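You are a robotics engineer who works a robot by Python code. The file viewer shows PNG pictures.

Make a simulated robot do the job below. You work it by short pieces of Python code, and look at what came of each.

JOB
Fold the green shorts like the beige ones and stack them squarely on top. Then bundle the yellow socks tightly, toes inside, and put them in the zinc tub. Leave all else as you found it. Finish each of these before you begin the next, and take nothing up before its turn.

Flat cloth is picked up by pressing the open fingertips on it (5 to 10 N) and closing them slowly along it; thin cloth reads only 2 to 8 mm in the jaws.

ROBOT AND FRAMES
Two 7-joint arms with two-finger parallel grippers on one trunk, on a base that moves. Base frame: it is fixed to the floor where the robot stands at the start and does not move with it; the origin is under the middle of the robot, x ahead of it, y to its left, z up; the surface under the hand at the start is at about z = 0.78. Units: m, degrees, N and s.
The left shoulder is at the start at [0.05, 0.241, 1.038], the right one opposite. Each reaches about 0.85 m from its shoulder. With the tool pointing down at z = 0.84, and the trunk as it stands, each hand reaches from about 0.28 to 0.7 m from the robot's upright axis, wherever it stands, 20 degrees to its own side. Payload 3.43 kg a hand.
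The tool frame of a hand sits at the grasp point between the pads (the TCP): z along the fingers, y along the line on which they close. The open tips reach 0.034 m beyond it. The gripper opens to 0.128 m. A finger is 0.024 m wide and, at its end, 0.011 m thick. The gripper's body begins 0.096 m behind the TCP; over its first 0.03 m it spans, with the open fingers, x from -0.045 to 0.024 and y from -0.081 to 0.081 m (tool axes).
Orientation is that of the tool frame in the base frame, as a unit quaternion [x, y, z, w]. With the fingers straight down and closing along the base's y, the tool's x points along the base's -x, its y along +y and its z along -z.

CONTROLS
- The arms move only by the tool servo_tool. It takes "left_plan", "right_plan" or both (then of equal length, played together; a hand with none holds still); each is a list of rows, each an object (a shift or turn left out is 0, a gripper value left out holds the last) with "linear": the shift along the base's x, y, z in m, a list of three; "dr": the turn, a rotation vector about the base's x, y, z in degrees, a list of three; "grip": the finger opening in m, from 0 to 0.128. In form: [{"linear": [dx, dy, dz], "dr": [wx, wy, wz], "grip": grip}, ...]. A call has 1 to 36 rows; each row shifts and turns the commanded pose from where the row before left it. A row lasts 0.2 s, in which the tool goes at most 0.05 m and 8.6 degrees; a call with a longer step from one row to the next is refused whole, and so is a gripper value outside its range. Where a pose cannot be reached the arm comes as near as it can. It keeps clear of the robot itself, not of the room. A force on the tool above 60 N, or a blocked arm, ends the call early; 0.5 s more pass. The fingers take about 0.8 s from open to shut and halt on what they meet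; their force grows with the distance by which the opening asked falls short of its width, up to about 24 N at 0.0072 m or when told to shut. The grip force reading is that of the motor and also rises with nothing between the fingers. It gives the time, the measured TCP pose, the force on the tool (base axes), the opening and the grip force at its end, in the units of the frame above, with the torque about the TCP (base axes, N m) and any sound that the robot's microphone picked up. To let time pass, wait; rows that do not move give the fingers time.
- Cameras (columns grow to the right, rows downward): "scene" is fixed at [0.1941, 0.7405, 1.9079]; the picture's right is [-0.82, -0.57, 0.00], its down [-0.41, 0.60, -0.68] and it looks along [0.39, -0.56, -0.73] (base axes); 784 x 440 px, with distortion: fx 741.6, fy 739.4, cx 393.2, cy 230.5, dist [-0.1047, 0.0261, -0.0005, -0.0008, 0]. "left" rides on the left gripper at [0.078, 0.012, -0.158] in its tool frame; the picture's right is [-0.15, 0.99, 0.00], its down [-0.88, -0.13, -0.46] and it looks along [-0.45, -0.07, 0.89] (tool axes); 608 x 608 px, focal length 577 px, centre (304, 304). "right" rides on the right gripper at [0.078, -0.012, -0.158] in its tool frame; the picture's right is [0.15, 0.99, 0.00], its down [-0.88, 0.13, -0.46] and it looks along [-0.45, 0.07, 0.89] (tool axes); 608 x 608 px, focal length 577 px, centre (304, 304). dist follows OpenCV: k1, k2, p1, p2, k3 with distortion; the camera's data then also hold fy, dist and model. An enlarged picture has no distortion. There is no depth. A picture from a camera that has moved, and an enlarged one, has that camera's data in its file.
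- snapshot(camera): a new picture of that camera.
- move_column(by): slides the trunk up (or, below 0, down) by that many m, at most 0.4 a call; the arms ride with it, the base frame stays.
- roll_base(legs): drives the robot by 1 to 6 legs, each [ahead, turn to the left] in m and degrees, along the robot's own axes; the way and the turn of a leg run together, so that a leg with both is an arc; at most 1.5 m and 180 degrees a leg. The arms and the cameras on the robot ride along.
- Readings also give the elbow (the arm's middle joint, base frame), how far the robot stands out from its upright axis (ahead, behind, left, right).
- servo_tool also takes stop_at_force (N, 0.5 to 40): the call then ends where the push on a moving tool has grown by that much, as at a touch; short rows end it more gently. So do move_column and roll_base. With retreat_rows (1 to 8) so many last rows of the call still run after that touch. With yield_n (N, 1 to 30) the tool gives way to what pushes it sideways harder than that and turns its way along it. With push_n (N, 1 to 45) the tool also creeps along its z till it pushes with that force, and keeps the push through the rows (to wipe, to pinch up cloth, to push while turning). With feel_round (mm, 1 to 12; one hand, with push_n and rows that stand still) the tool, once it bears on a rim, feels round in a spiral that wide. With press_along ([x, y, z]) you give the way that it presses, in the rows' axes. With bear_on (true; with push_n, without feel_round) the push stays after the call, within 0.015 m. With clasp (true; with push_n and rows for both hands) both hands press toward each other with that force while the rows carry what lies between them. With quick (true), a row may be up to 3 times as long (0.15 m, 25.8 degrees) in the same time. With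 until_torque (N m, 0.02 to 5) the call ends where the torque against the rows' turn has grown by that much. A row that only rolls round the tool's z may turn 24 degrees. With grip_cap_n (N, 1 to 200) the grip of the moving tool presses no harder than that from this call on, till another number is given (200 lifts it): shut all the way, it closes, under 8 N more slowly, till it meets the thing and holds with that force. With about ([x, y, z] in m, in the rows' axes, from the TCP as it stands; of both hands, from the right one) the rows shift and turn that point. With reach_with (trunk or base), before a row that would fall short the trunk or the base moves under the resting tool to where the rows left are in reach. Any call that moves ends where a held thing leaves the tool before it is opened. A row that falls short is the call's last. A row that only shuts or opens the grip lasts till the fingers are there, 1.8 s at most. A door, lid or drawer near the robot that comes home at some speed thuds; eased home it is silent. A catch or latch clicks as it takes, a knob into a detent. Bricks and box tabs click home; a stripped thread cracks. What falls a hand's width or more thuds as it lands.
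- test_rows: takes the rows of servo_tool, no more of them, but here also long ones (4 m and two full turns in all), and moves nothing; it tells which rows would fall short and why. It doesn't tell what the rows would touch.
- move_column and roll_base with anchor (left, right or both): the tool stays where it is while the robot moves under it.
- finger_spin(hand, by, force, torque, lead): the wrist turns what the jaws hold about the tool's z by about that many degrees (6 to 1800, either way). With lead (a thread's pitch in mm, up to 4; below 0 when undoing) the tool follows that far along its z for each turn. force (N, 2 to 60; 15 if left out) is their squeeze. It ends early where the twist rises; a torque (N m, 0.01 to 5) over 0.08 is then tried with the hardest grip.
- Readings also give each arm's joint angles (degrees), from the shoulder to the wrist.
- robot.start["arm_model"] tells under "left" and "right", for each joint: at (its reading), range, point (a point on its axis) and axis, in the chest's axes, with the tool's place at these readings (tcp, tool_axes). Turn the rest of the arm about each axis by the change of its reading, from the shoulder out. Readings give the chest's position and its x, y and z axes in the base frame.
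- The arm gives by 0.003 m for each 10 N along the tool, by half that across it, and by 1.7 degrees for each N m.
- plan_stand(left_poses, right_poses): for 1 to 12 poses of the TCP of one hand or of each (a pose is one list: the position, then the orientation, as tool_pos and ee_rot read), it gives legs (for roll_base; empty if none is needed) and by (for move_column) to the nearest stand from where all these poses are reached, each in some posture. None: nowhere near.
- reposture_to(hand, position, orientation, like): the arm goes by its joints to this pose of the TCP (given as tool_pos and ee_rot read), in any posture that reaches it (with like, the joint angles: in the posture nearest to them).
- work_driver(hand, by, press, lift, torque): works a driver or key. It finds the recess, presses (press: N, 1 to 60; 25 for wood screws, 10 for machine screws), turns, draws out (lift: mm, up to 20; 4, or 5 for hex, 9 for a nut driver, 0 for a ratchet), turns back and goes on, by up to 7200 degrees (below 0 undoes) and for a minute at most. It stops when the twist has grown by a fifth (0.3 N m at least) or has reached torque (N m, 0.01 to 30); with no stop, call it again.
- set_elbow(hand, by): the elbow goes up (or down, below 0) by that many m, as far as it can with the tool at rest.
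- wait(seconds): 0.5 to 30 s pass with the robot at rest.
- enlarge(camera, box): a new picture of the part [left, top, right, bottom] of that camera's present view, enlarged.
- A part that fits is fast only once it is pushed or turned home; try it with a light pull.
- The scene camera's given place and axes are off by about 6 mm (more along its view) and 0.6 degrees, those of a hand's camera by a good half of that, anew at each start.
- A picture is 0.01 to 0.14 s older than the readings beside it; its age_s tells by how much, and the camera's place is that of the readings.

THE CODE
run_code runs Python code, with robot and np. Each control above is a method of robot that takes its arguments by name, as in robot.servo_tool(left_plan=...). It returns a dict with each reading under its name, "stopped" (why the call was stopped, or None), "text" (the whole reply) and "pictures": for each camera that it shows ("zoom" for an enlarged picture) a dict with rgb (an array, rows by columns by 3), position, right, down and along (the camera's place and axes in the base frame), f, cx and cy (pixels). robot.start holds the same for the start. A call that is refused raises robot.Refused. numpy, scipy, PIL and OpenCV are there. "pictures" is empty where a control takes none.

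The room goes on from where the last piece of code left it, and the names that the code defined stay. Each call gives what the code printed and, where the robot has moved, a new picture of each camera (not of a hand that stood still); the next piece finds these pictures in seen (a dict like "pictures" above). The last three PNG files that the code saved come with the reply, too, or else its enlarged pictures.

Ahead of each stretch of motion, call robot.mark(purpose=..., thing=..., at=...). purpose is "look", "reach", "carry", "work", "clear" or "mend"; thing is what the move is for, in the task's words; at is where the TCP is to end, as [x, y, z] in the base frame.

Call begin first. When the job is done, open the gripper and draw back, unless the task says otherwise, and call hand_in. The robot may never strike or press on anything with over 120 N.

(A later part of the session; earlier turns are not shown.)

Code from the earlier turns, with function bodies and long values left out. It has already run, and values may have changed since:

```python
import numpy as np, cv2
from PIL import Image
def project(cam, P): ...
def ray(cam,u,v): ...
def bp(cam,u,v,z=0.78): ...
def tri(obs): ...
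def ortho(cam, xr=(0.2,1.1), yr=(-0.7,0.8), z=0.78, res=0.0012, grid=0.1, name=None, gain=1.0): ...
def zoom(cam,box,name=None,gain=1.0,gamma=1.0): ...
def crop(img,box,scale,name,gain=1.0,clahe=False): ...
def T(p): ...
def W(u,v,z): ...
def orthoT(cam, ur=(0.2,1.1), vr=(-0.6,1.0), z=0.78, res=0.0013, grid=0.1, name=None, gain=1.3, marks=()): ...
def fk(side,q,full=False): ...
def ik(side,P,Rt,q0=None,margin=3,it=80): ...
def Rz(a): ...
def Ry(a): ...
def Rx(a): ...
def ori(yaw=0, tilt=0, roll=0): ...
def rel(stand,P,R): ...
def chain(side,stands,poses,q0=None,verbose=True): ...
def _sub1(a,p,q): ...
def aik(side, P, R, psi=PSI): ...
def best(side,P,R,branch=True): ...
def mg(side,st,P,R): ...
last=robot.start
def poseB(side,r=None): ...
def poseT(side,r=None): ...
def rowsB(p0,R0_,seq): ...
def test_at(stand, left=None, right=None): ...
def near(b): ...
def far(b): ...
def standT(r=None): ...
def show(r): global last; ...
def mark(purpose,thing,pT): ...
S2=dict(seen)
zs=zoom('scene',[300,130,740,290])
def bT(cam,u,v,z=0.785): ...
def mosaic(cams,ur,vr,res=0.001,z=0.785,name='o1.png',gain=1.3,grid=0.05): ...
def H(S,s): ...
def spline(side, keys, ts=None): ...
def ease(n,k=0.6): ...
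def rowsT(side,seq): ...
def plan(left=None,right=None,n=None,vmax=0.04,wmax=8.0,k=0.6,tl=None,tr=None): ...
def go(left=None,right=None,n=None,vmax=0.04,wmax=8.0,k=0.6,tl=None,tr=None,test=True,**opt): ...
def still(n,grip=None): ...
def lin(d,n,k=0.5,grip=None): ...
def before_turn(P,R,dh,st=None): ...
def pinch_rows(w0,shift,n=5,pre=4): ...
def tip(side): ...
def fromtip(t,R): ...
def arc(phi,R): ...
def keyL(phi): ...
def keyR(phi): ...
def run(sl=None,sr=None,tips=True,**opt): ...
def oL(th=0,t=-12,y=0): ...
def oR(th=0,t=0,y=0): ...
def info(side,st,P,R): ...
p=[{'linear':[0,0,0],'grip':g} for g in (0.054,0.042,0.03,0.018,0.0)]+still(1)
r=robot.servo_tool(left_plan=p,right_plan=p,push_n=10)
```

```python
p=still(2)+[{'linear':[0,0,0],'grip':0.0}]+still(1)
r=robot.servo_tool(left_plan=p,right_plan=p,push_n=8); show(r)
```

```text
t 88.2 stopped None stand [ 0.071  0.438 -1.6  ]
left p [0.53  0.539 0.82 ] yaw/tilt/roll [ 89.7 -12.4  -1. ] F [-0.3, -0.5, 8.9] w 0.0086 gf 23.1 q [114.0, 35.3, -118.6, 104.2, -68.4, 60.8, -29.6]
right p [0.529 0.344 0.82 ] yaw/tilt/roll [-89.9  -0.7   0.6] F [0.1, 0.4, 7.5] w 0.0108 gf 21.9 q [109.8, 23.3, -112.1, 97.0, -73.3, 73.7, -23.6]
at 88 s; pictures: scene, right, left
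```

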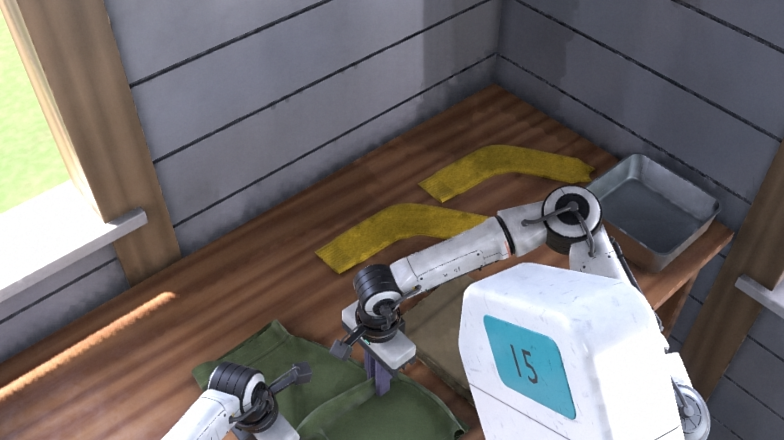

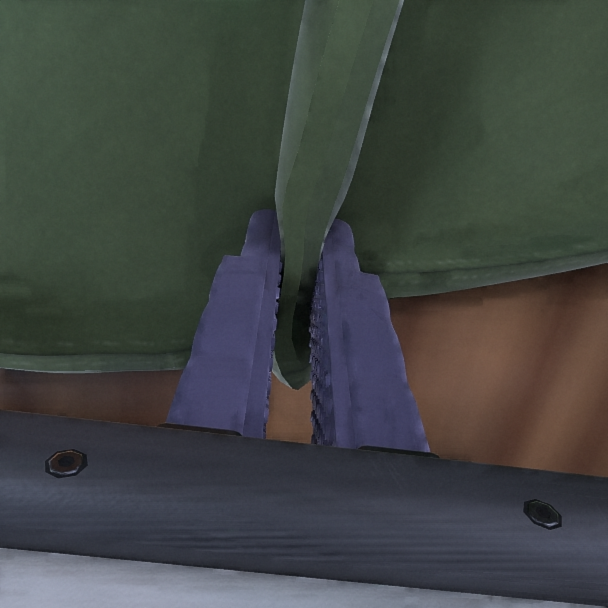

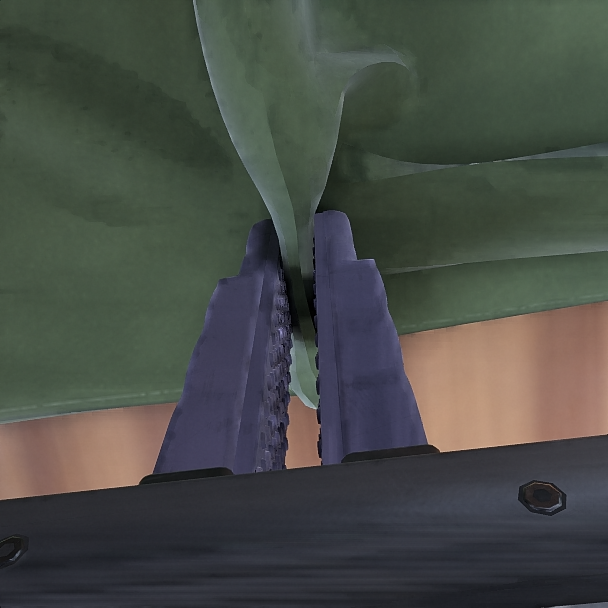

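```python
tl_,tr_=tip('left'),tip('right'); print(tl_,tr_)
mark('work','green shorts',(0.52,0.343,1.09))
r=go([(fromtip([tl_[0],tl_[1]+.001,.88],oL(2)),oL(2)),(fromtip([.528,tl_[1]+.003,1.06],oL(22)),oL(22))],[(fromtip([tr_[0],tr_[1]-.001,.877],oR(2)),oR(2)),(fromtip([.528,tr_[1]-.002,1.057],oR(22)),oR(22))],vmax=0.026,tl=[.34,1],tr=[.34,1])
z=zoom('scene',[170,240,490,440],'a1.png',1.8)
```

```text
[0.531 0.532 0.789] [0.529 0.345 0.788]
rows 14
t 91.5 stopped None stand [ 0.071  0.438 -1.6  ]
left p [0.515 0.542 1.084] yaw/tilt/roll [ 85.9 -11.1 -21.8] F [0.2, -2.7, -1.5] w 0.0084 gf 23.8 q [141.8, 38.5, -104.0, 103.9, -60.9, 79.9, -26.5]
right p [0.516 0.343 1.083] yaw/tilt/roll [-89.5   0.4  21.5] F [1.2, 3.4, -1.4] w 0.0101 gf 20.8 q [136.8, 26.0, -97.7, 97.1, -67.0, 90.8, -22.0]
at 92 s; pictures: scene, right, left, a1.png
```

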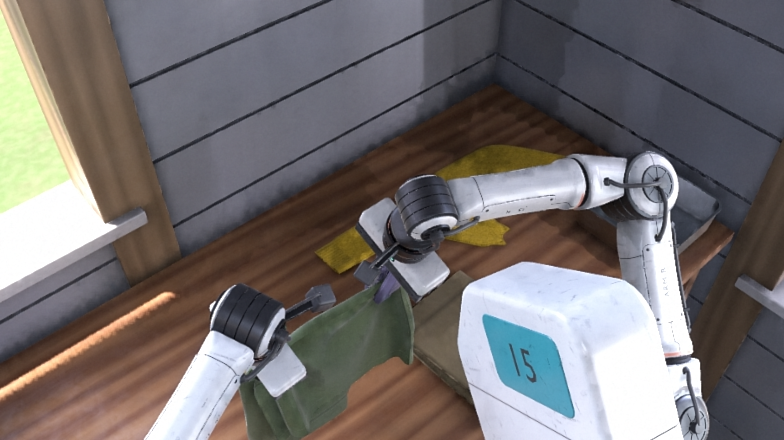

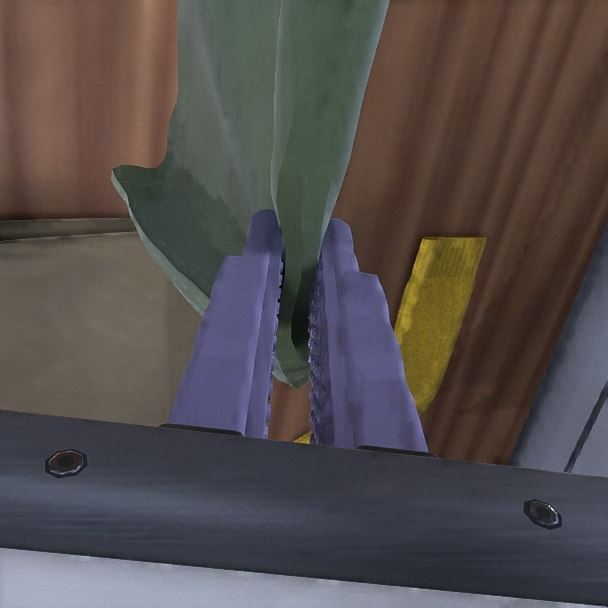

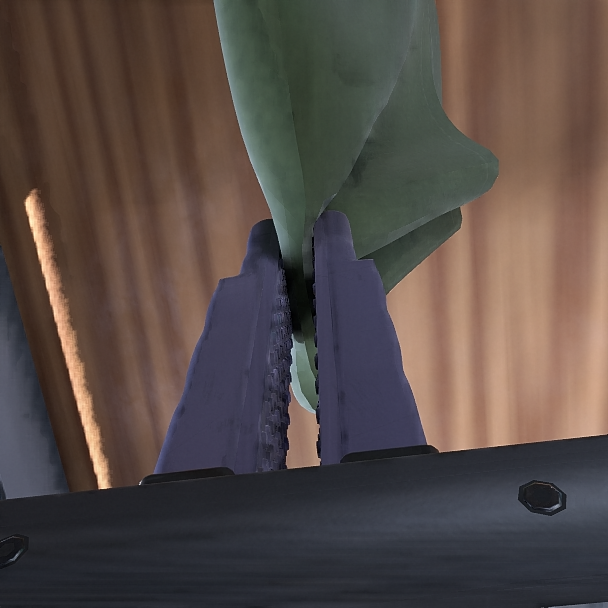

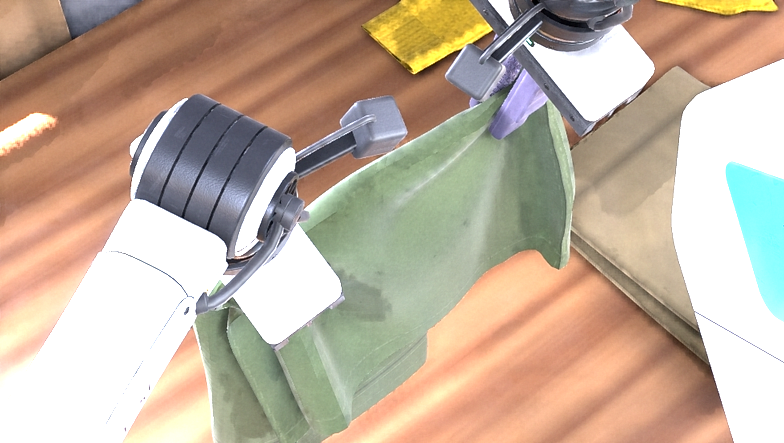

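```python
mark('carry','green shorts',(0.38,-0.007,0.85))
r=robot.roll_base(legs=[[-0.06,75],[-0.29,0],[-0.06,-72.5]]); show(r); print(r['text'][:200])
z=zoom('scene',[380,170,700,440],'a1.png',1.6)
```

```text
t 100.7 stopped None stand [-0.104  0.093  0.8  ]
left p [0.331 0.214 1.084] yaw/tilt/roll [ 88.  -11.1 -21.9] F [0.9, -0.6, 0.4] w 0.0082 gf 23.2 q [141.6, 38.6, -103.8, 103.9, -61.1, 79.8, -26.6]
right p [0.339 0.015 1.081] yaw/tilt/roll [-88.    0.5  21.4] F [0.3, 0.8, -0.8] w 0.0101 gf 19.8 q [136.7, 25.9, -97.8, 97.1, -67.1, 91.0, -21.5]
t: 100.7
left_tool_pos: [0.3741, 0.124, 1.0843]
left_ee_rot: [-0.599, 0.772, -0.208, 0.037]
left_force: [0.9, -0.6, 0.4]
left_wrist_torque: [0.04, 0.36, 0.07]
left_width: 0.0082
left_finger_force: 23.
at 101 s; pictures: scene, right, left, a1.png
```

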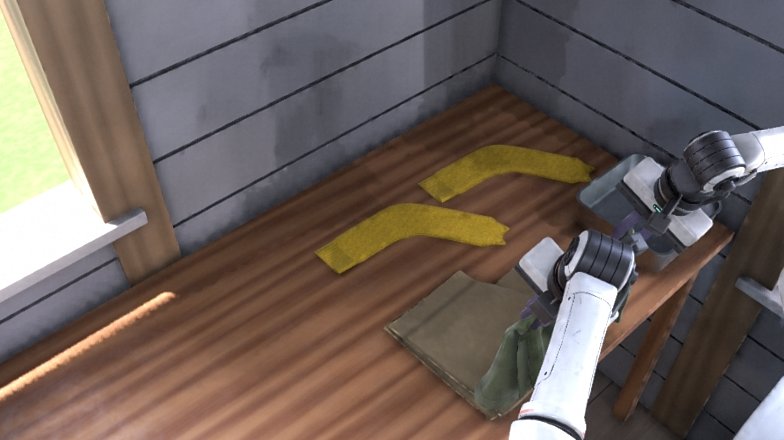

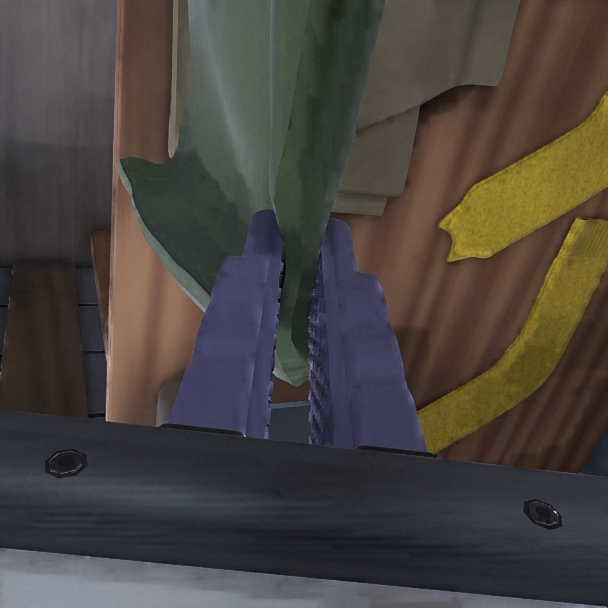

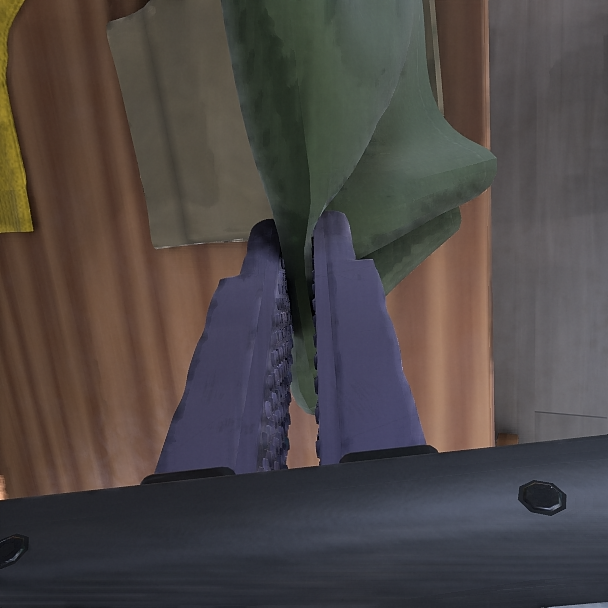

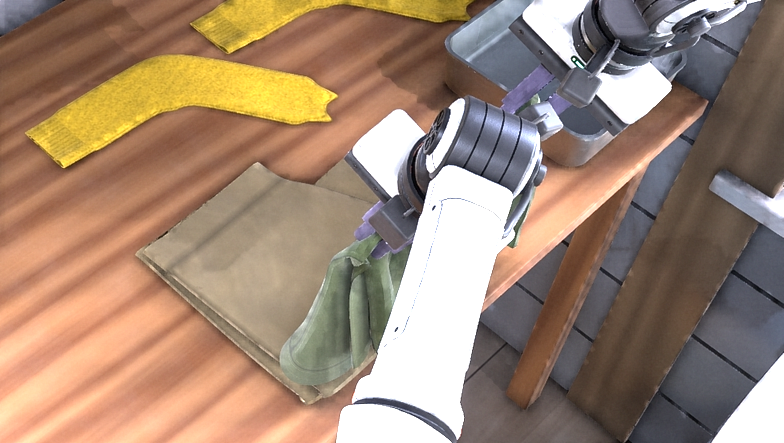

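```python
YAW=1.5
def lay(u,z,th,dv=0.0):
    c=np.array([u,0.089+dv+(u-0.39)*np.tan(np.radians(YAW)),z]); h=Rz(YAW)@np.array([0,0.096,0])
    Rl,Rr=oL(th,-12,YAW),oR(th,0,YAW)
    return (fromtip(c+h+[0,0,0.002],Rl),Rl),(fromtip(c-h,Rr),Rr)
ks=[lay(.48,1.085,30),lay(.612,1.062,38)]
r=go([k[0] for k in ks],[k[1] for k in ks],vmax=0.03,k=0.9)
z=zoom('scene',[330,150,650,400],'a1.png',1.6)
```

```text
rows 13
t 107.2 stopped None stand [-0.104  0.093  0.8  ]
left p [0.59  0.197 1.089] yaw/tilt/roll [ 83.9  -9.4 -38.5] F [0.9, 0.0, 0.4] w 0.0082 gf 23.0 q [121.4, 14.9, -105.1, 52.5, -74.6, 66.0, -55.6]
right p [ 0.595 -0.002  1.087] yaw/tilt/roll [-88.7   0.1  37.9] F [-0.5, 0.2, 0.7] w 0.0101 gf 20.1 q [120.5, 9.2, -103.5, 48.1, -85.4, 74.1, -51.4]
at 108 s; pictures: scene, right, left, a1.png
```

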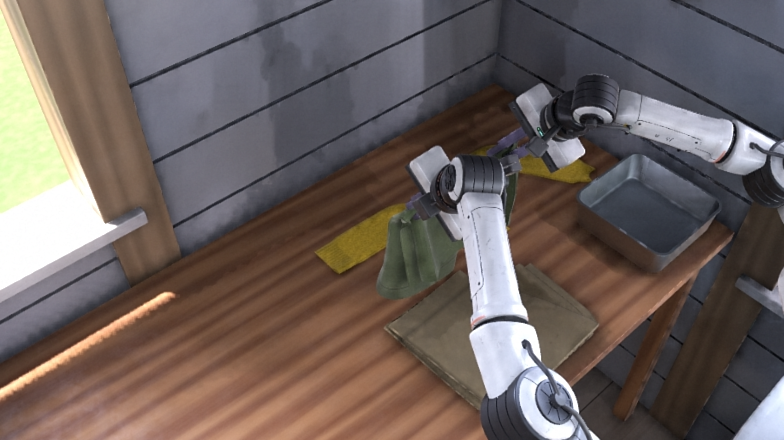

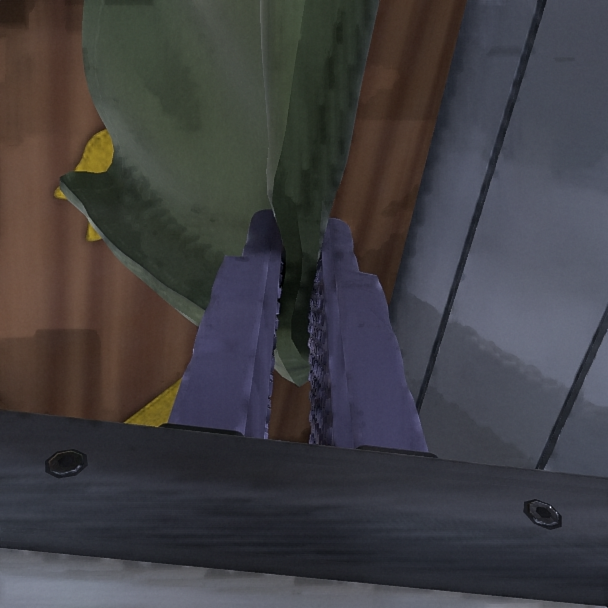

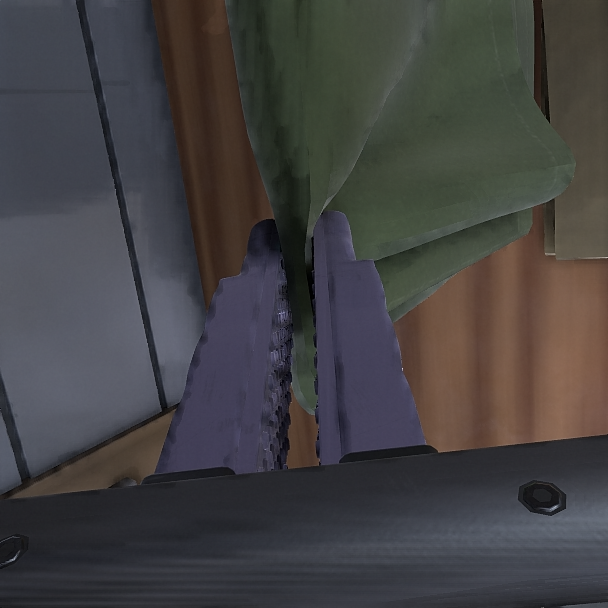

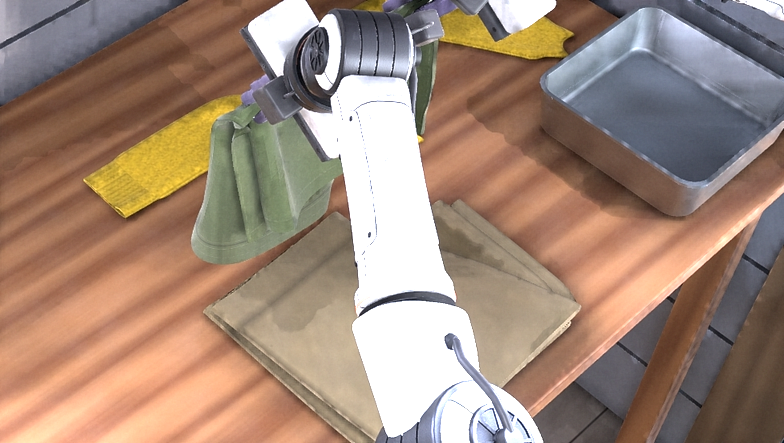

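```python
for px in ((191,243),(205,260),(228,264),(270,247),(327,213)): print(px,bT(z,*px,.838))
print('beige WL',bT(z,211,308,.797),'WR',bT(z,334,210,.797))
print(tip('left'),tip('right'))
z=zoom('scene',[360,190,480,310],'a1.png',1.8)
```

```text
(191, 243) [0.664 0.23  0.838]
(205, 260) [0.637 0.233 0.838]
(228, 264) [0.617 0.219 0.838]
(270, 247) [0.605 0.17  0.838]
(327, 213) [0.599 0.092 0.838]
beige WL [0.609 0.25  0.797] WR [0.62  0.058 0.797]
[0.609 0.191 1.064] [ 0.615 -0.001  1.062]
at 109 s; pictures: a1.png
```

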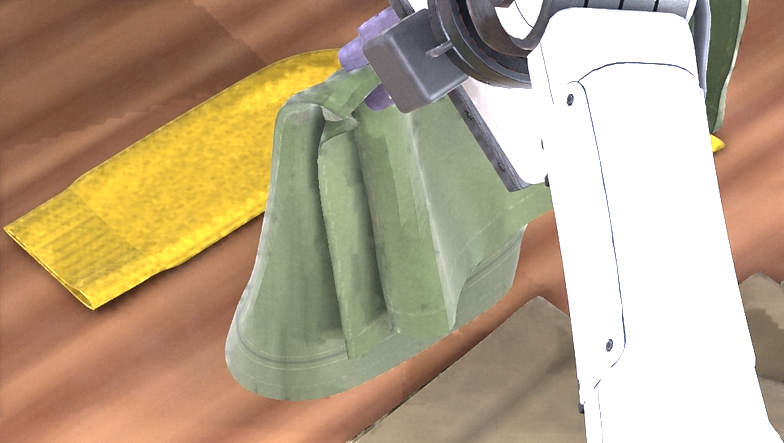

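```python
pts=[(.620,1.045,39),(.610,1.025,40),(.572,1.0,41),(.522,.96,43),(.468,.912,45),(.425,.872,46)]
ks=[lay(*p,dv=0.002) for p in pts]
r=go([k[0] for k in ks],[k[1] for k in ks],n=18,k=0.5)
z=zoom('scene',[360,220,620,430],'a1.png',1.7)
```

```text
rows 18
t 112.6 stopped None stand [-0.104  0.093  0.8  ]
left p [0.4   0.193 0.896] yaw/tilt/roll [ 83.   -8.3 -46.8] F [-0.2, -1.0, 1.8] w 0.0082 gf 22.6 q [124.3, 35.4, -123.2, 127.1, -127.6, 55.0, 14.3]
right p [ 0.404 -0.005  0.895] yaw/tilt/roll [-88.4   0.2  45.9] F [1.1, 1.6, 0.4] w 0.0101 gf 20.4 q [120.7, 30.1, -117.7, 124.5, -122.7, 69.9, 13.1]
at 113 s; pictures: scene, right, left, a1.png
```

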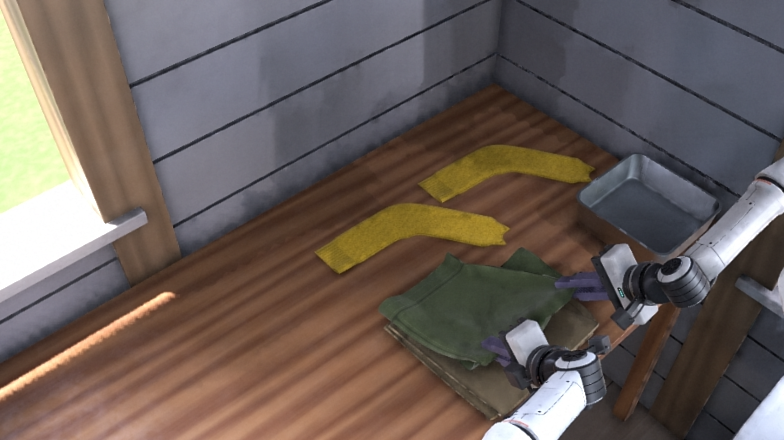

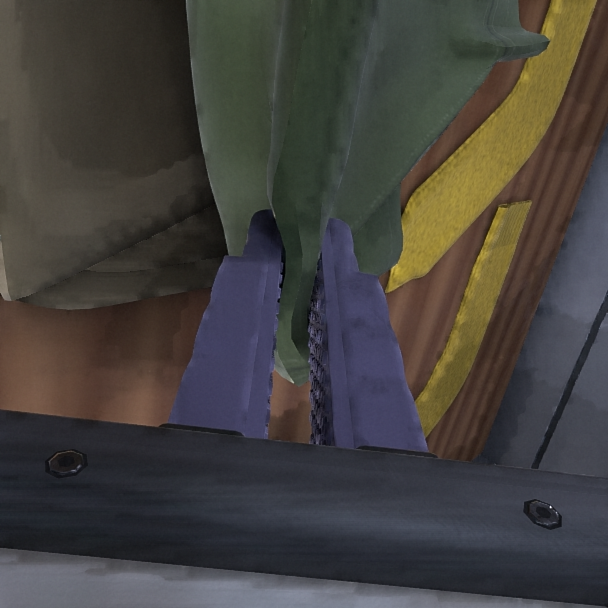

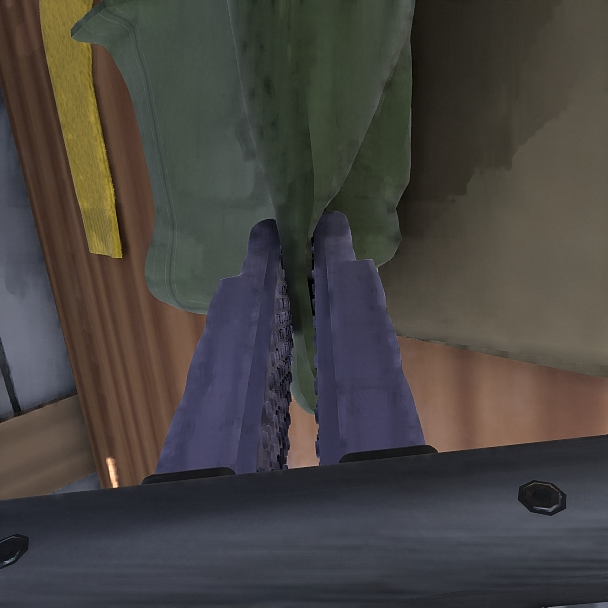

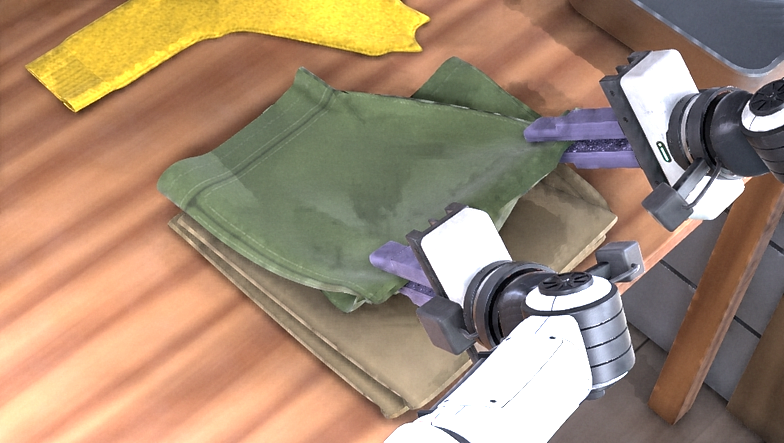

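```python
S11=dict(seen)
for n,px,zz in (('WL',(158,183),.82),('WL low',(170,203),.803),('WR',(302,67),.822),('Wmid',(240,130),.812),('hem',(455,57),.808),('foldL',(375,303),.875),('beige low WL',(168,223),.785)): print(n,bT(z,*px,zz))
p,e=tri([(z,302,67),(S11['left'],71,38),(S11['right'],548,40)]); print(T(p),e)
print(tip('left'),tip('right'))
z2_=zoom('scene',[370,270,510,380],'a1.png',1.9)
```

```text
WL [0.637 0.248 0.82 ]
WL low [0.623 0.246 0.803]
WR [0.651 0.058 0.822]
Wmid [0.639 0.148 0.812]
hem [ 0.572 -0.071  0.808]
foldL [0.403 0.221 0.875]
beige low WL [0.618 0.253 0.785]
[0.63  0.079 0.853] [array([0.7, 1.6]), array([5.1, 7.4]), array([3.6, 9.3])]
[0.423 0.187 0.874] [ 0.427 -0.004  0.873]
at 113 s; pictures: a1.png
```

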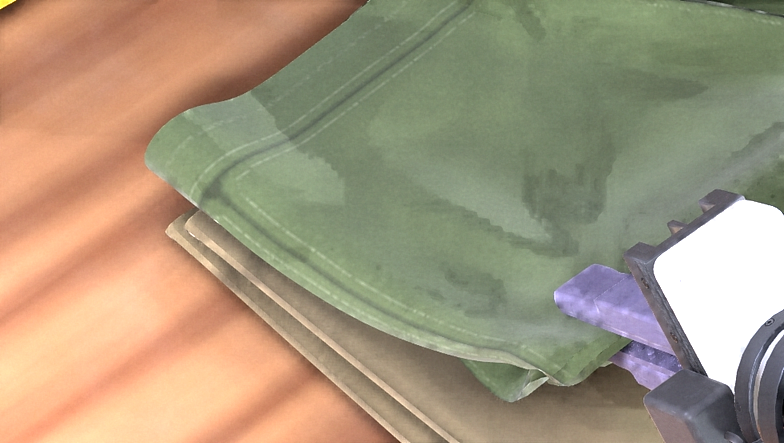

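```python
pts=[(.405,.85,47,.007),(.391,.829,48,.010)]
ks=[lay(*p) for p in pts]
r=go([k[0] for k in ks],[k[1] for k in ks],n=6,k=0.8)
z=zoom('scene',[360,220,620,430],'a1.png',1.7)
for n,px,zz in (('beige low WL',(168,223),.785),): print(n,bT(z,*px,zz))
```

```text
rows 6
t 114.2 stopped None stand [-0.104  0.093  0.8  ]
left p [0.366 0.202 0.853] yaw/tilt/roll [ 82.3  -7.9 -48.3] F [-0.3, -1.1, 2.4] w 0.0082 gf 23.2 q [117.4, 37.6, -125.4, 135.2, -142.3, 61.3, 23.1]
right p [0.369 0.003 0.851] yaw/tilt/roll [-88.5  -0.1  48.2] F [1.1, 0.1, 2.1] w 0.0101 gf 20.2 q [115.5, 26.1, -121.1, 131.4, -133.9, 75.8, 26.3]
beige low WL [0.618 0.253 0.785]
at 114 s; pictures: scene, right, left, a1.png
```

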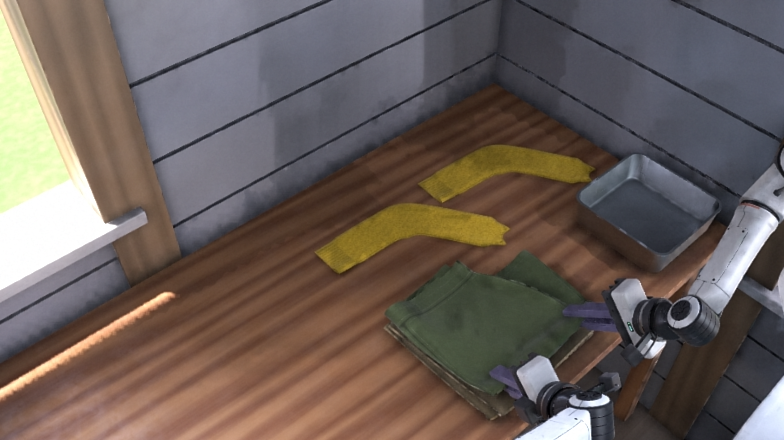

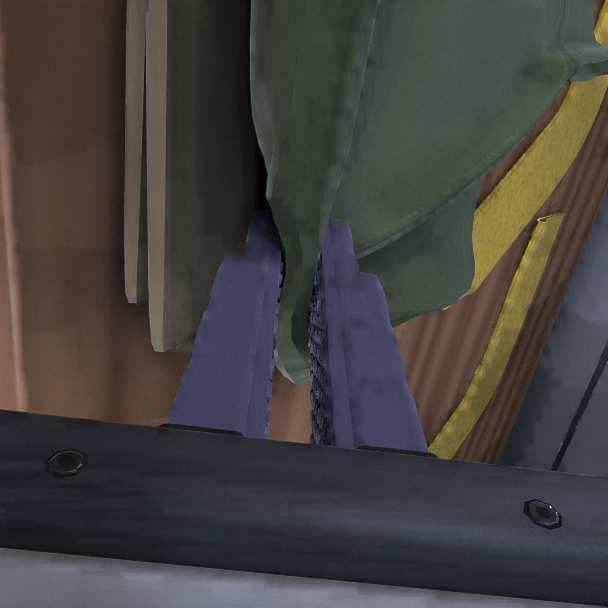

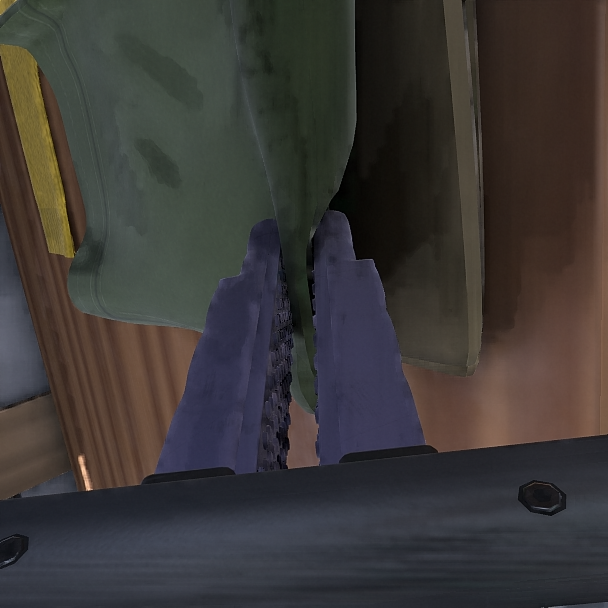

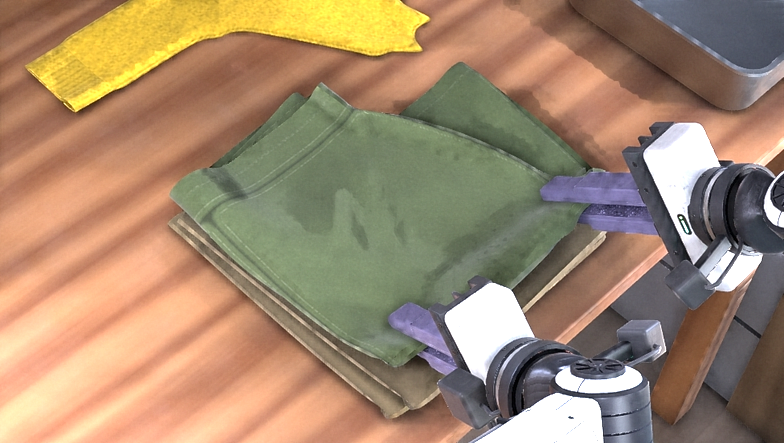

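```python
mark('clear','green shorts',(0.32,0.0,0.95))
pts=[(.388,.829,48,None),(.387,.832,48,0.02),(.386,.835,48,0.03),(.378,.835,48,None),(.364,.836,47,None),(.348,.838,45,None),(.334,.844,42,None),(.326,.858,37,None),(.325,.88,31,None),(.33,.905,24,None),(.34,.925,17,None),(.35,.935,12,None)]
ks=[(lay(u,zz,th,0.012),g) for u,zz,th,g in pts]
r=run([(k[0][0],k[0][1],g) for k,g in ks],[(k[1][0],k[1][1],g) for k,g in ks],tips=False)
z=zoom('scene',[360,220,620,430],'a1.png',1.7)
```

```text
t 117.1 stopped None stand [-0.104  0.093  0.8  ]
left p [0.34  0.202 0.968] yaw/tilt/roll [ 89.  -11.8 -12.4] F [-0.3, -0.2, 0.1] w 0.03 gf 0.1 q [130.2, 37.4, -110.1, 107.9, -64.4, 70.7, -25.5]
right p [0.346 0.004 0.966] yaw/tilt/roll [-88.5  -0.4  11.9] F [-0.4, 0.1, -1.4] w 0.0302 gf 0.1 q [123.7, 29.0, -101.6, 102.8, -71.5, 84.9, -19.5]
at 117 s; pictures: scene, right, left, a1.png
```

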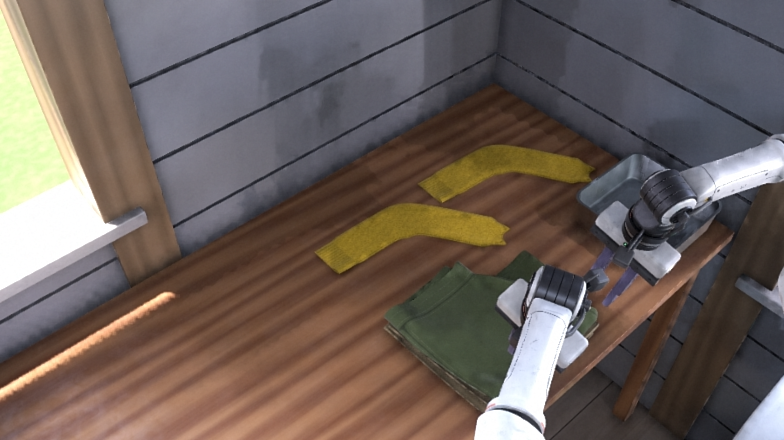

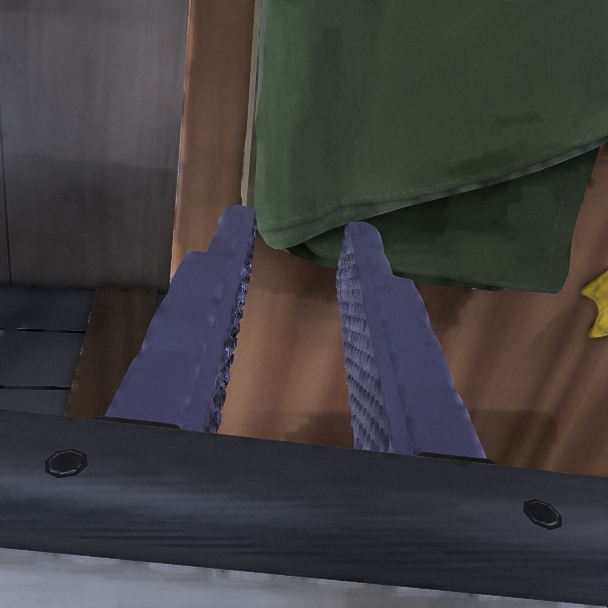

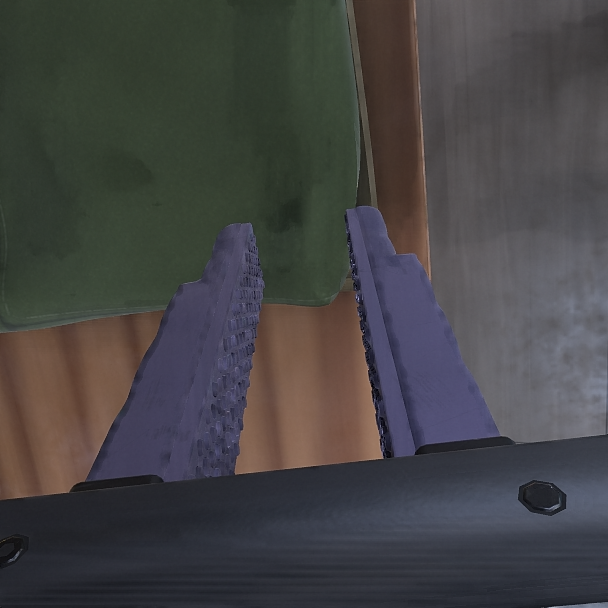

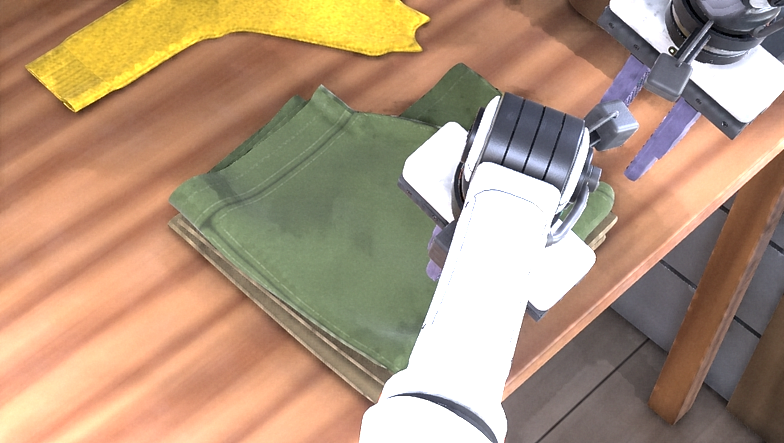

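```python
S12=dict(seen)
beige=np.array([[0.343,0.232],[0.605,0.251],[0.616,0.058],[0.575,0.055],[0.55,0.038],[0.553,-0.042],[0.352,-0.04]])
def overlay(cams,zz,name,ur=(0.28,0.72),vr=(-0.15,0.32),res=0.0006,poly=beige,gain=1.9):
    mosaic(cams,ur,vr,res=res,z=zz,name=name,gain=gain)
    im=np.array(Image.open(name)); pts=np.c_[(vr[1]-poly[:,1])/res,(ur[1]-poly[:,0])/res].astype(np.int32)
    cv2.polylines(im,[pts],True,(255,80,80),1); Image.fromarray(im).save(name)
overlay([z,H(S12,'right'),H(S12,'left')],0.822,'o1.png')
overlay([z],0.815,'o2.png')
z3_=zoom('right',[240,130,608,330],'a1.png',2.4)
```

```text
at 117 s; pictures: o1.png, o2.png, a1.png
```

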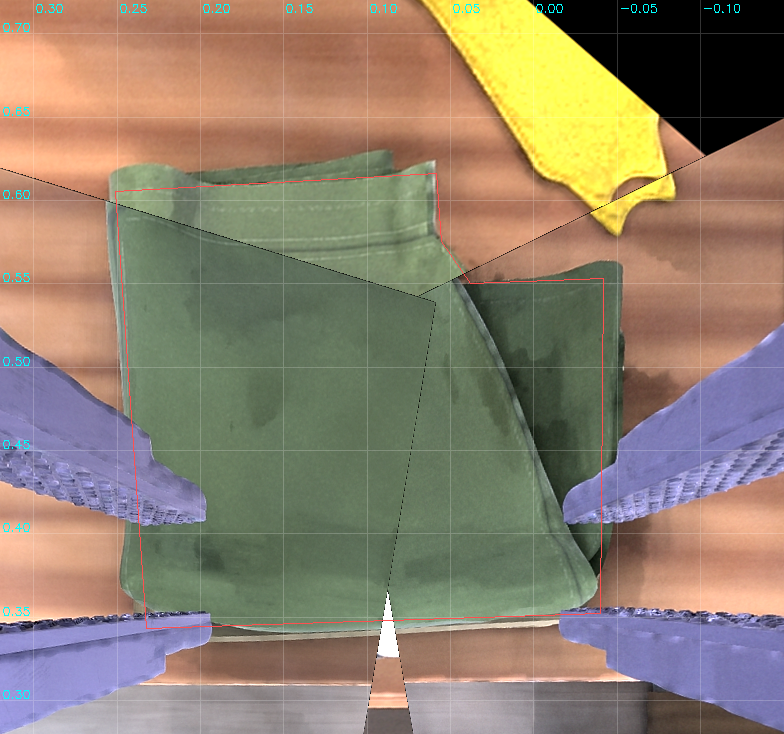

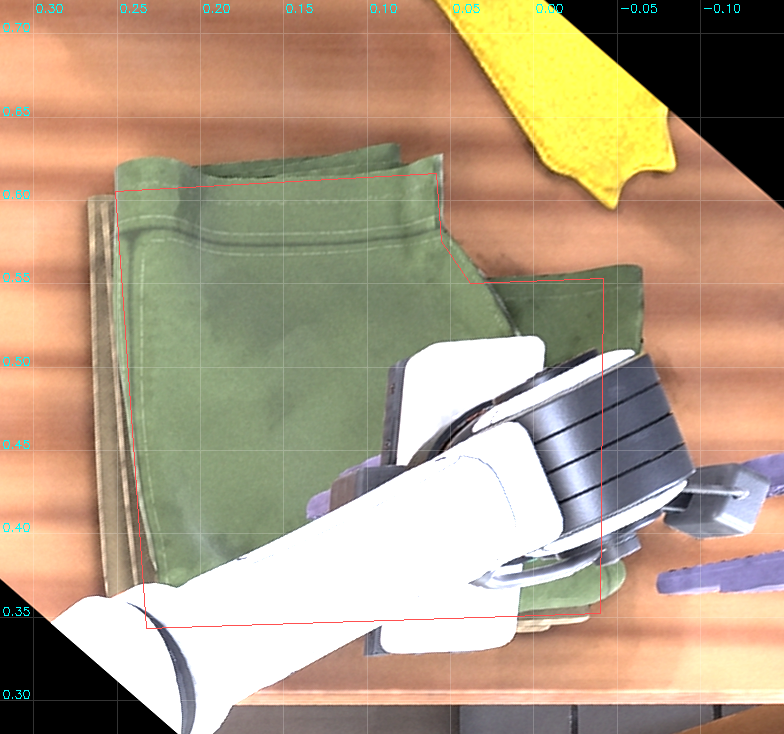

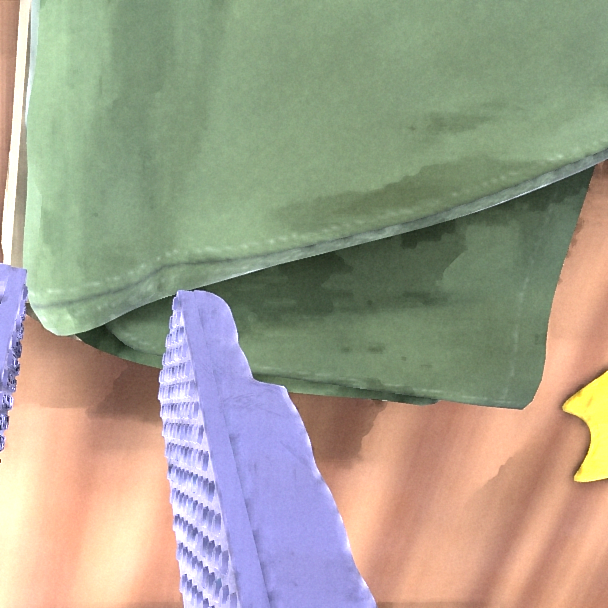

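```python
zt=zoom('scene',[570,140,740,280],'a1.png',1.3)
orthoT(zs,ur=(0.58,0.92),vr=(-0.45,0.28),res=0.0006,grid=0.05,name='o1.png',gain=1.5,z=0.784)
for zz in (0.84,0.85,0.86,0.87):
    print(zz,[bT(S2['scene'],*px,zz)[:2] for px in ((578,200),(638,154),(720,204),(661,254))])
print('foot of near-left corner',bT(S2['scene'],652,272,.78))
print('elbows',T(last['left_elbow']),T(last['right_elbow']),last['stands out'])
for zz in (0.9,0.95,1.0,1.05): print('sill',zz,bT(S2['scene'],737,283,zz),bT(S2['scene'],745,277,zz))
```

```text
0.84 [array([ 0.567, -0.231]), array([ 0.572, -0.448]), array([ 0.363, -0.45 ]), array([ 0.365, -0.238])]
0.85 [array([ 0.562, -0.222]), array([ 0.567, -0.436]), array([ 0.359, -0.439]), array([ 0.361, -0.229])]
0.86 [array([ 0.557, -0.213]), array([ 0.561, -0.425]), array([ 0.356, -0.427]), array([ 0.358, -0.219])]
0.87 [array([ 0.551, -0.203]), array([ 0.556, -0.413]), array([ 0.353, -0.416]), array([ 0.354, -0.21 ])]
foot of near-left corner [ 0.369 -0.24   0.78 ]
elbows [0.14 0.51 1.2 ] [ 0.185 -0.277  1.191] [0.49, 0.28, 0.48, 0.44]
sill 0.9 [ 0.211 -0.229  0.9  ] [ 0.209 -0.252  0.9  ]
sill 0.95 [ 0.201 -0.179  0.95 ] [ 0.199 -0.202  0.95 ]
sill 1.0 [ 0.191 -0.13   1.   ] [ 0.188 -0.151  1.   ]
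sill 1.05 [ 0.18  -0.081  1.05 ] [ 0.178 -0.101  1.05 ]
at 117 s; pictures: a1.png, o1.png
```

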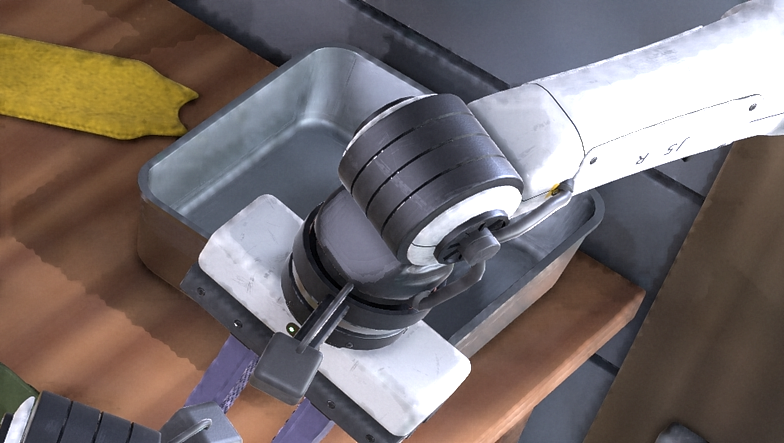

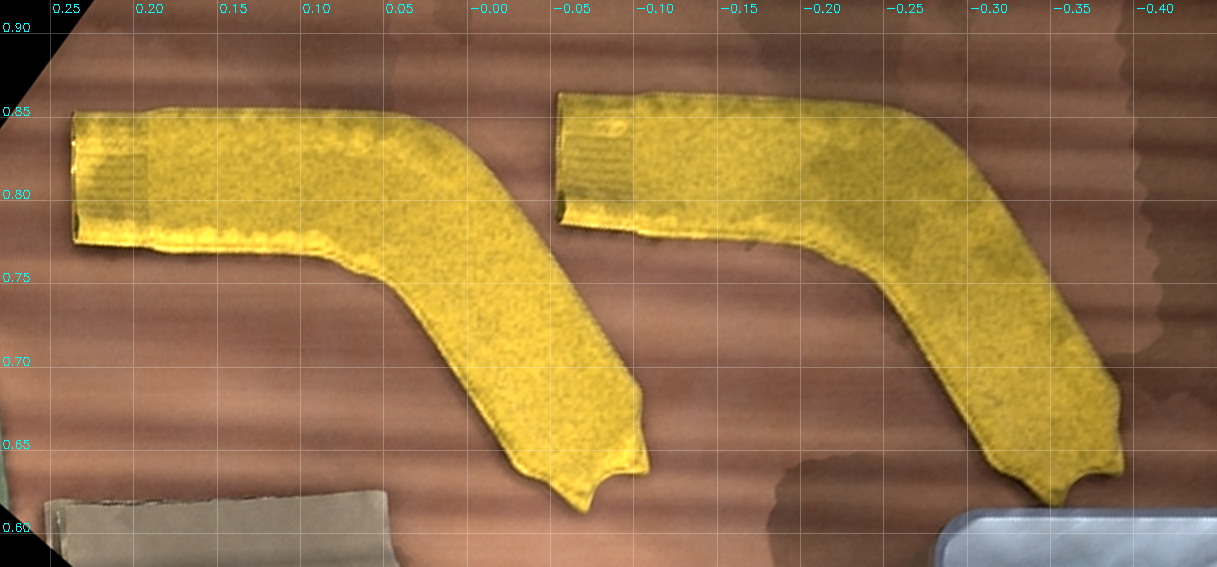

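```python
def elbowT(st,E): return Rz(st[2])@E+[st[0],st[1],1.038]
def info2(side,st,P,R):
    m,q,E,Wr=best(side,*rel(st,P,R))
    if q is None: return 'out'
    r=aik(side,*rel(st,P,R)); worst=min(elbowT(st,e)[1] for e in r[2])
    return int(m),np.round(q),np.round(elbowT(st,E),2),round(worst,3)
for st in ((0.10,0.06,-15),(0.10,0.05,-18),(0.11,0.04,-15)):
    print(st)
    for t in (30,36,42): print('  L',t,info2('left',st,fromtip([.824,-.098,.788],ori(0,t)),ori(0,t)),info2('left',st,fromtip([.824,-.123,.86],ori(0,t)),ori(0,t))[0])
    for t in (10,18,25): print('  R',t,info2('right',st,fromtip([.673,-.344,.787],ori(-57,t)),ori(-57,t)),info2('right',st,fromtip([.694,-.33,.86],ori(-57,t)),ori(-57,t))[0])
for st in ((0.10,0.05,6),(0.10,0.05,10)):
    print(st)
    for t in (30,36): print('  L',t,info2('left',st,fromtip([.813,.168,.79],ori(0,t)),ori(0,t)))
    for t in (0,18): print('  R',t,info2('right',st,fromtip([.691,-.045,.79],ori(-55.5,t)),ori(-55.5,t)),info2('right',st,fromtip([.72,-.025,.79],ori(-55.5,t)),ori(-55.5,t)))
```

```text
(0.1, 0.06, -15)
  L 30 (2, array([  88.,  -20.,  -91.,    6., -111.,   66., -134.]), array([0.46, 0.1 , 1.03]), np.float64(0.076)) o
  L 36 (12, array([  87.,  -11.,  -91.,   28., -122.,   67., -119.]), array([0.49, 0.14, 1.02]), np.float64(0.03)) 0
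  L 42 (15, array([  85.,   -7.,  -92.,   38., -131.,   67., -110.]), array([0.5 , 0.16, 1.01]), np.float64(0.012)) 9
  R 10 (34, array([  98.,   15., -111.,   40.,  -80.,   80., -115.]), array([ 0.35, -0.34,  1.08]), np.float64(-0.349)) 21
  R 18 (36, array([  97.,   19., -106.,   52.,  -94.,   79., -104.]), array([ 0.34, -0.36,  1.07]), np.float64(-0.364)) 32
  R 25 (36, array([  97.,   20., -106.,   60., -103.,   78.,  -96.]), array([ 0.34, -0.36,  1.07]), np.float64(-0.37)) 33
(0.1, 0.05, -18)
  L 30 (17, array([  88.,   -5.,  -91.,   29., -115.,   71., -123.]), array([0.51, 0.14, 1.03]), np.float64(0.019)) 5
  L 36 (21, array([  87.,   -1.,  -91.,   40., -124.,   70., -114.]), array([0.51, 0.16, 1.02]), np.float64(-0.002)) 14
  L 42 (24, array([  85.,    1.,  -92.,   48., -132.,   70., -106.]), array([0.52, 0.17, 1.01]), np.float64(-0.015)) 18
  R 10 (31, array([  96.,    9., -105.,   34.,  -84.,   82., -116.]), array([ 0.35, -0.33,  1.07]), np.float64(-0.338)) 7
  R 18 (35, array([  96.,   13., -105.,   47.,  -93.,   79., -105.]), array([ 0.34, -0.35,  1.07]), np.float64(-0.356)) 27
  R 25 (36, array([  96.,   14., -105.,   56., -102.,   78.,  -97.]), array([ 0.33, -0.36,  1.07]), np.float64(-0.364)) 30
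(0.11, 0.04, -15)
  L 30 (15, array([  88.,   -8.,  -91.,   30., -115.,   71., -123.]), array([0.51, 0.14, 1.03]), np.float64(0.015)) 4
  L 36 (19, array([  87.,   -4.,  -91.,   41., -124.,   70., -114.]), array([0.51, 0.16, 1.02]), np.float64(-0.006)) 12
  L 42 (21, array([  85.,   -1.,  -92.,   49., -132.,   70., -106.]), array([0.52, 0.17, 1.01]), np.float64(-0.019)) 16
  R 10 (35, array([  99.,   17., -111.,   47.,  -81.,   80., -109.]), array([ 0.36, -0.37,  1.09]), np.float64(-0.376)) 28
  R 18 (36, array([ 100.,   19., -111.,   57.,  -90.,   77.,  -99.]), array([ 0.35, -0.38,  1.09]), np.float64(-0.386)) 32
  R 25 (35, array([ 100.,   19., -111.,   64.,  -99.,   77.,  -91.]), array([ 0.35, -0.38,  1.09]), np.float64(-0.39)) 33
(0.1, 0.05, 6)
  L 30 (25, array([  89.,    2.,  -91.,   43., -109.,   64., -141.]), array([0.43, 0.34, 1.03]), np.float64(0.121))
  L 36 (29, array([  87.,    7.,  -91.,   53., -117.,   61., -132.]), array([0.43, 0.36, 1.02]), np.float64(0.097))
  R 0 (32, array([ 102.,   18., -110.,   58.,  -71.,   82.,  -82.]), array([ 0.47, -0.25,  1.1 ]), np.float64(-0.256)) (32, array([ 101.,    9., -115.,   43.,  -66.,   83.,  -88.]), array([ 0.48, -0.2 ,  1.1 ]), np.float64(-0.211))
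  R 18 (31, array([ 104.,   12., -114.,   66.,  -85.,   84.,  -67.]), array([ 0.48, -0.22,  1.11]), np.float64(-0.23)) (28, array([ 101.,    5., -113.,   53.,  -85.,   85.,  -73.]), array([ 0.48, -0.18,  1.1 ]), np.float64(-0.192))
(0.1, 0.05, 10)
  L 30 (16, array([  88.,   -6.,  -91.,   33., -107.,   63., -146.]), array([0.42, 0.32, 1.03]), np.float64(0.146))
  L 36 (22, array([  87.,   -1.,  -91.,   46., -115.,   59., -136.]), array([0.41, 0.35, 1.02]), np.float64(0.116))
  R 0 (33, array([ 103.,   25., -112.,   64.,  -72.,   81.,  -79.]), array([ 0.48, -0.26,  1.1 ]), np.float64(-0.267)) (31, array([ 101.,   17., -111.,   51.,  -71.,   83.,  -84.]), array([ 0.49, -0.22,  1.09]), np.float64(-0.227))
  R 18 (31, array([ 106.,   18., -115.,   72.,  -86.,   84.,  -64.]), array([ 0.49, -0.22,  1.12]), np.float64(-0.238)) (30, array([ 103.,   12., -115.,   60.,  -85.,   84.,  -69.]), array([ 0.49, -0.19,  1.11]), np.float64(-0.203))
at 117 s; pictures: none, as the robot has not moved
```

```python
def as_from(stand_then,P,R):
    p,r_=rel(stand_then,P,R); st=standT(); M=Rz(st[2])
    return M@p+[st[0],st[1],1.038], M@r_
stN=(0.102,0.0535,-18.2)
Rl,Rr=ori(0,38),ori(-57,18)
pl,rl=as_from(stN,fromtip([.795,-.092,.905],Rl),Rl); pr,rr=as_from(stN,fromtip([.665,-.33,.905],Rr),Rr)
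mark('reach','yellow socks',(0.673,-0.344,0.82))
r=go([(pl,rl,0.06)],[(pr,rr,0.06)],k=0.5)
print('right elbow then',elbowT(stN,rel(standT(),T(last['right_elbow']),np.eye(3))[0]),last['stands out'])
```

```text
rows 13
t 120.1 stopped None stand [-0.104  0.093  0.8  ]
left p [0.58  0.175 0.93 ] yaw/tilt/roll [19.1 38.1  0.1] F [0.1, 0.0, -0.6] w 0.0583 gf 0.0 q [114.1, 2.4, -119.8, 60.1, -92.2, 67.5, -102.7]
right p [ 0.545 -0.08   0.935] yaw/tilt/roll [-37.9  18.2   0.1] F [-0.2, 1.7, 0.9] w 0.0588 gf 0.2 q [110.0, 14.0, -107.1, 52.7, -85.0, 87.8, -105.1]
right elbow then [ 0.329 -0.335  1.138] [0.73, 0.28, 0.31, 0.37]
at 120 s; pictures: scene, right, left
```

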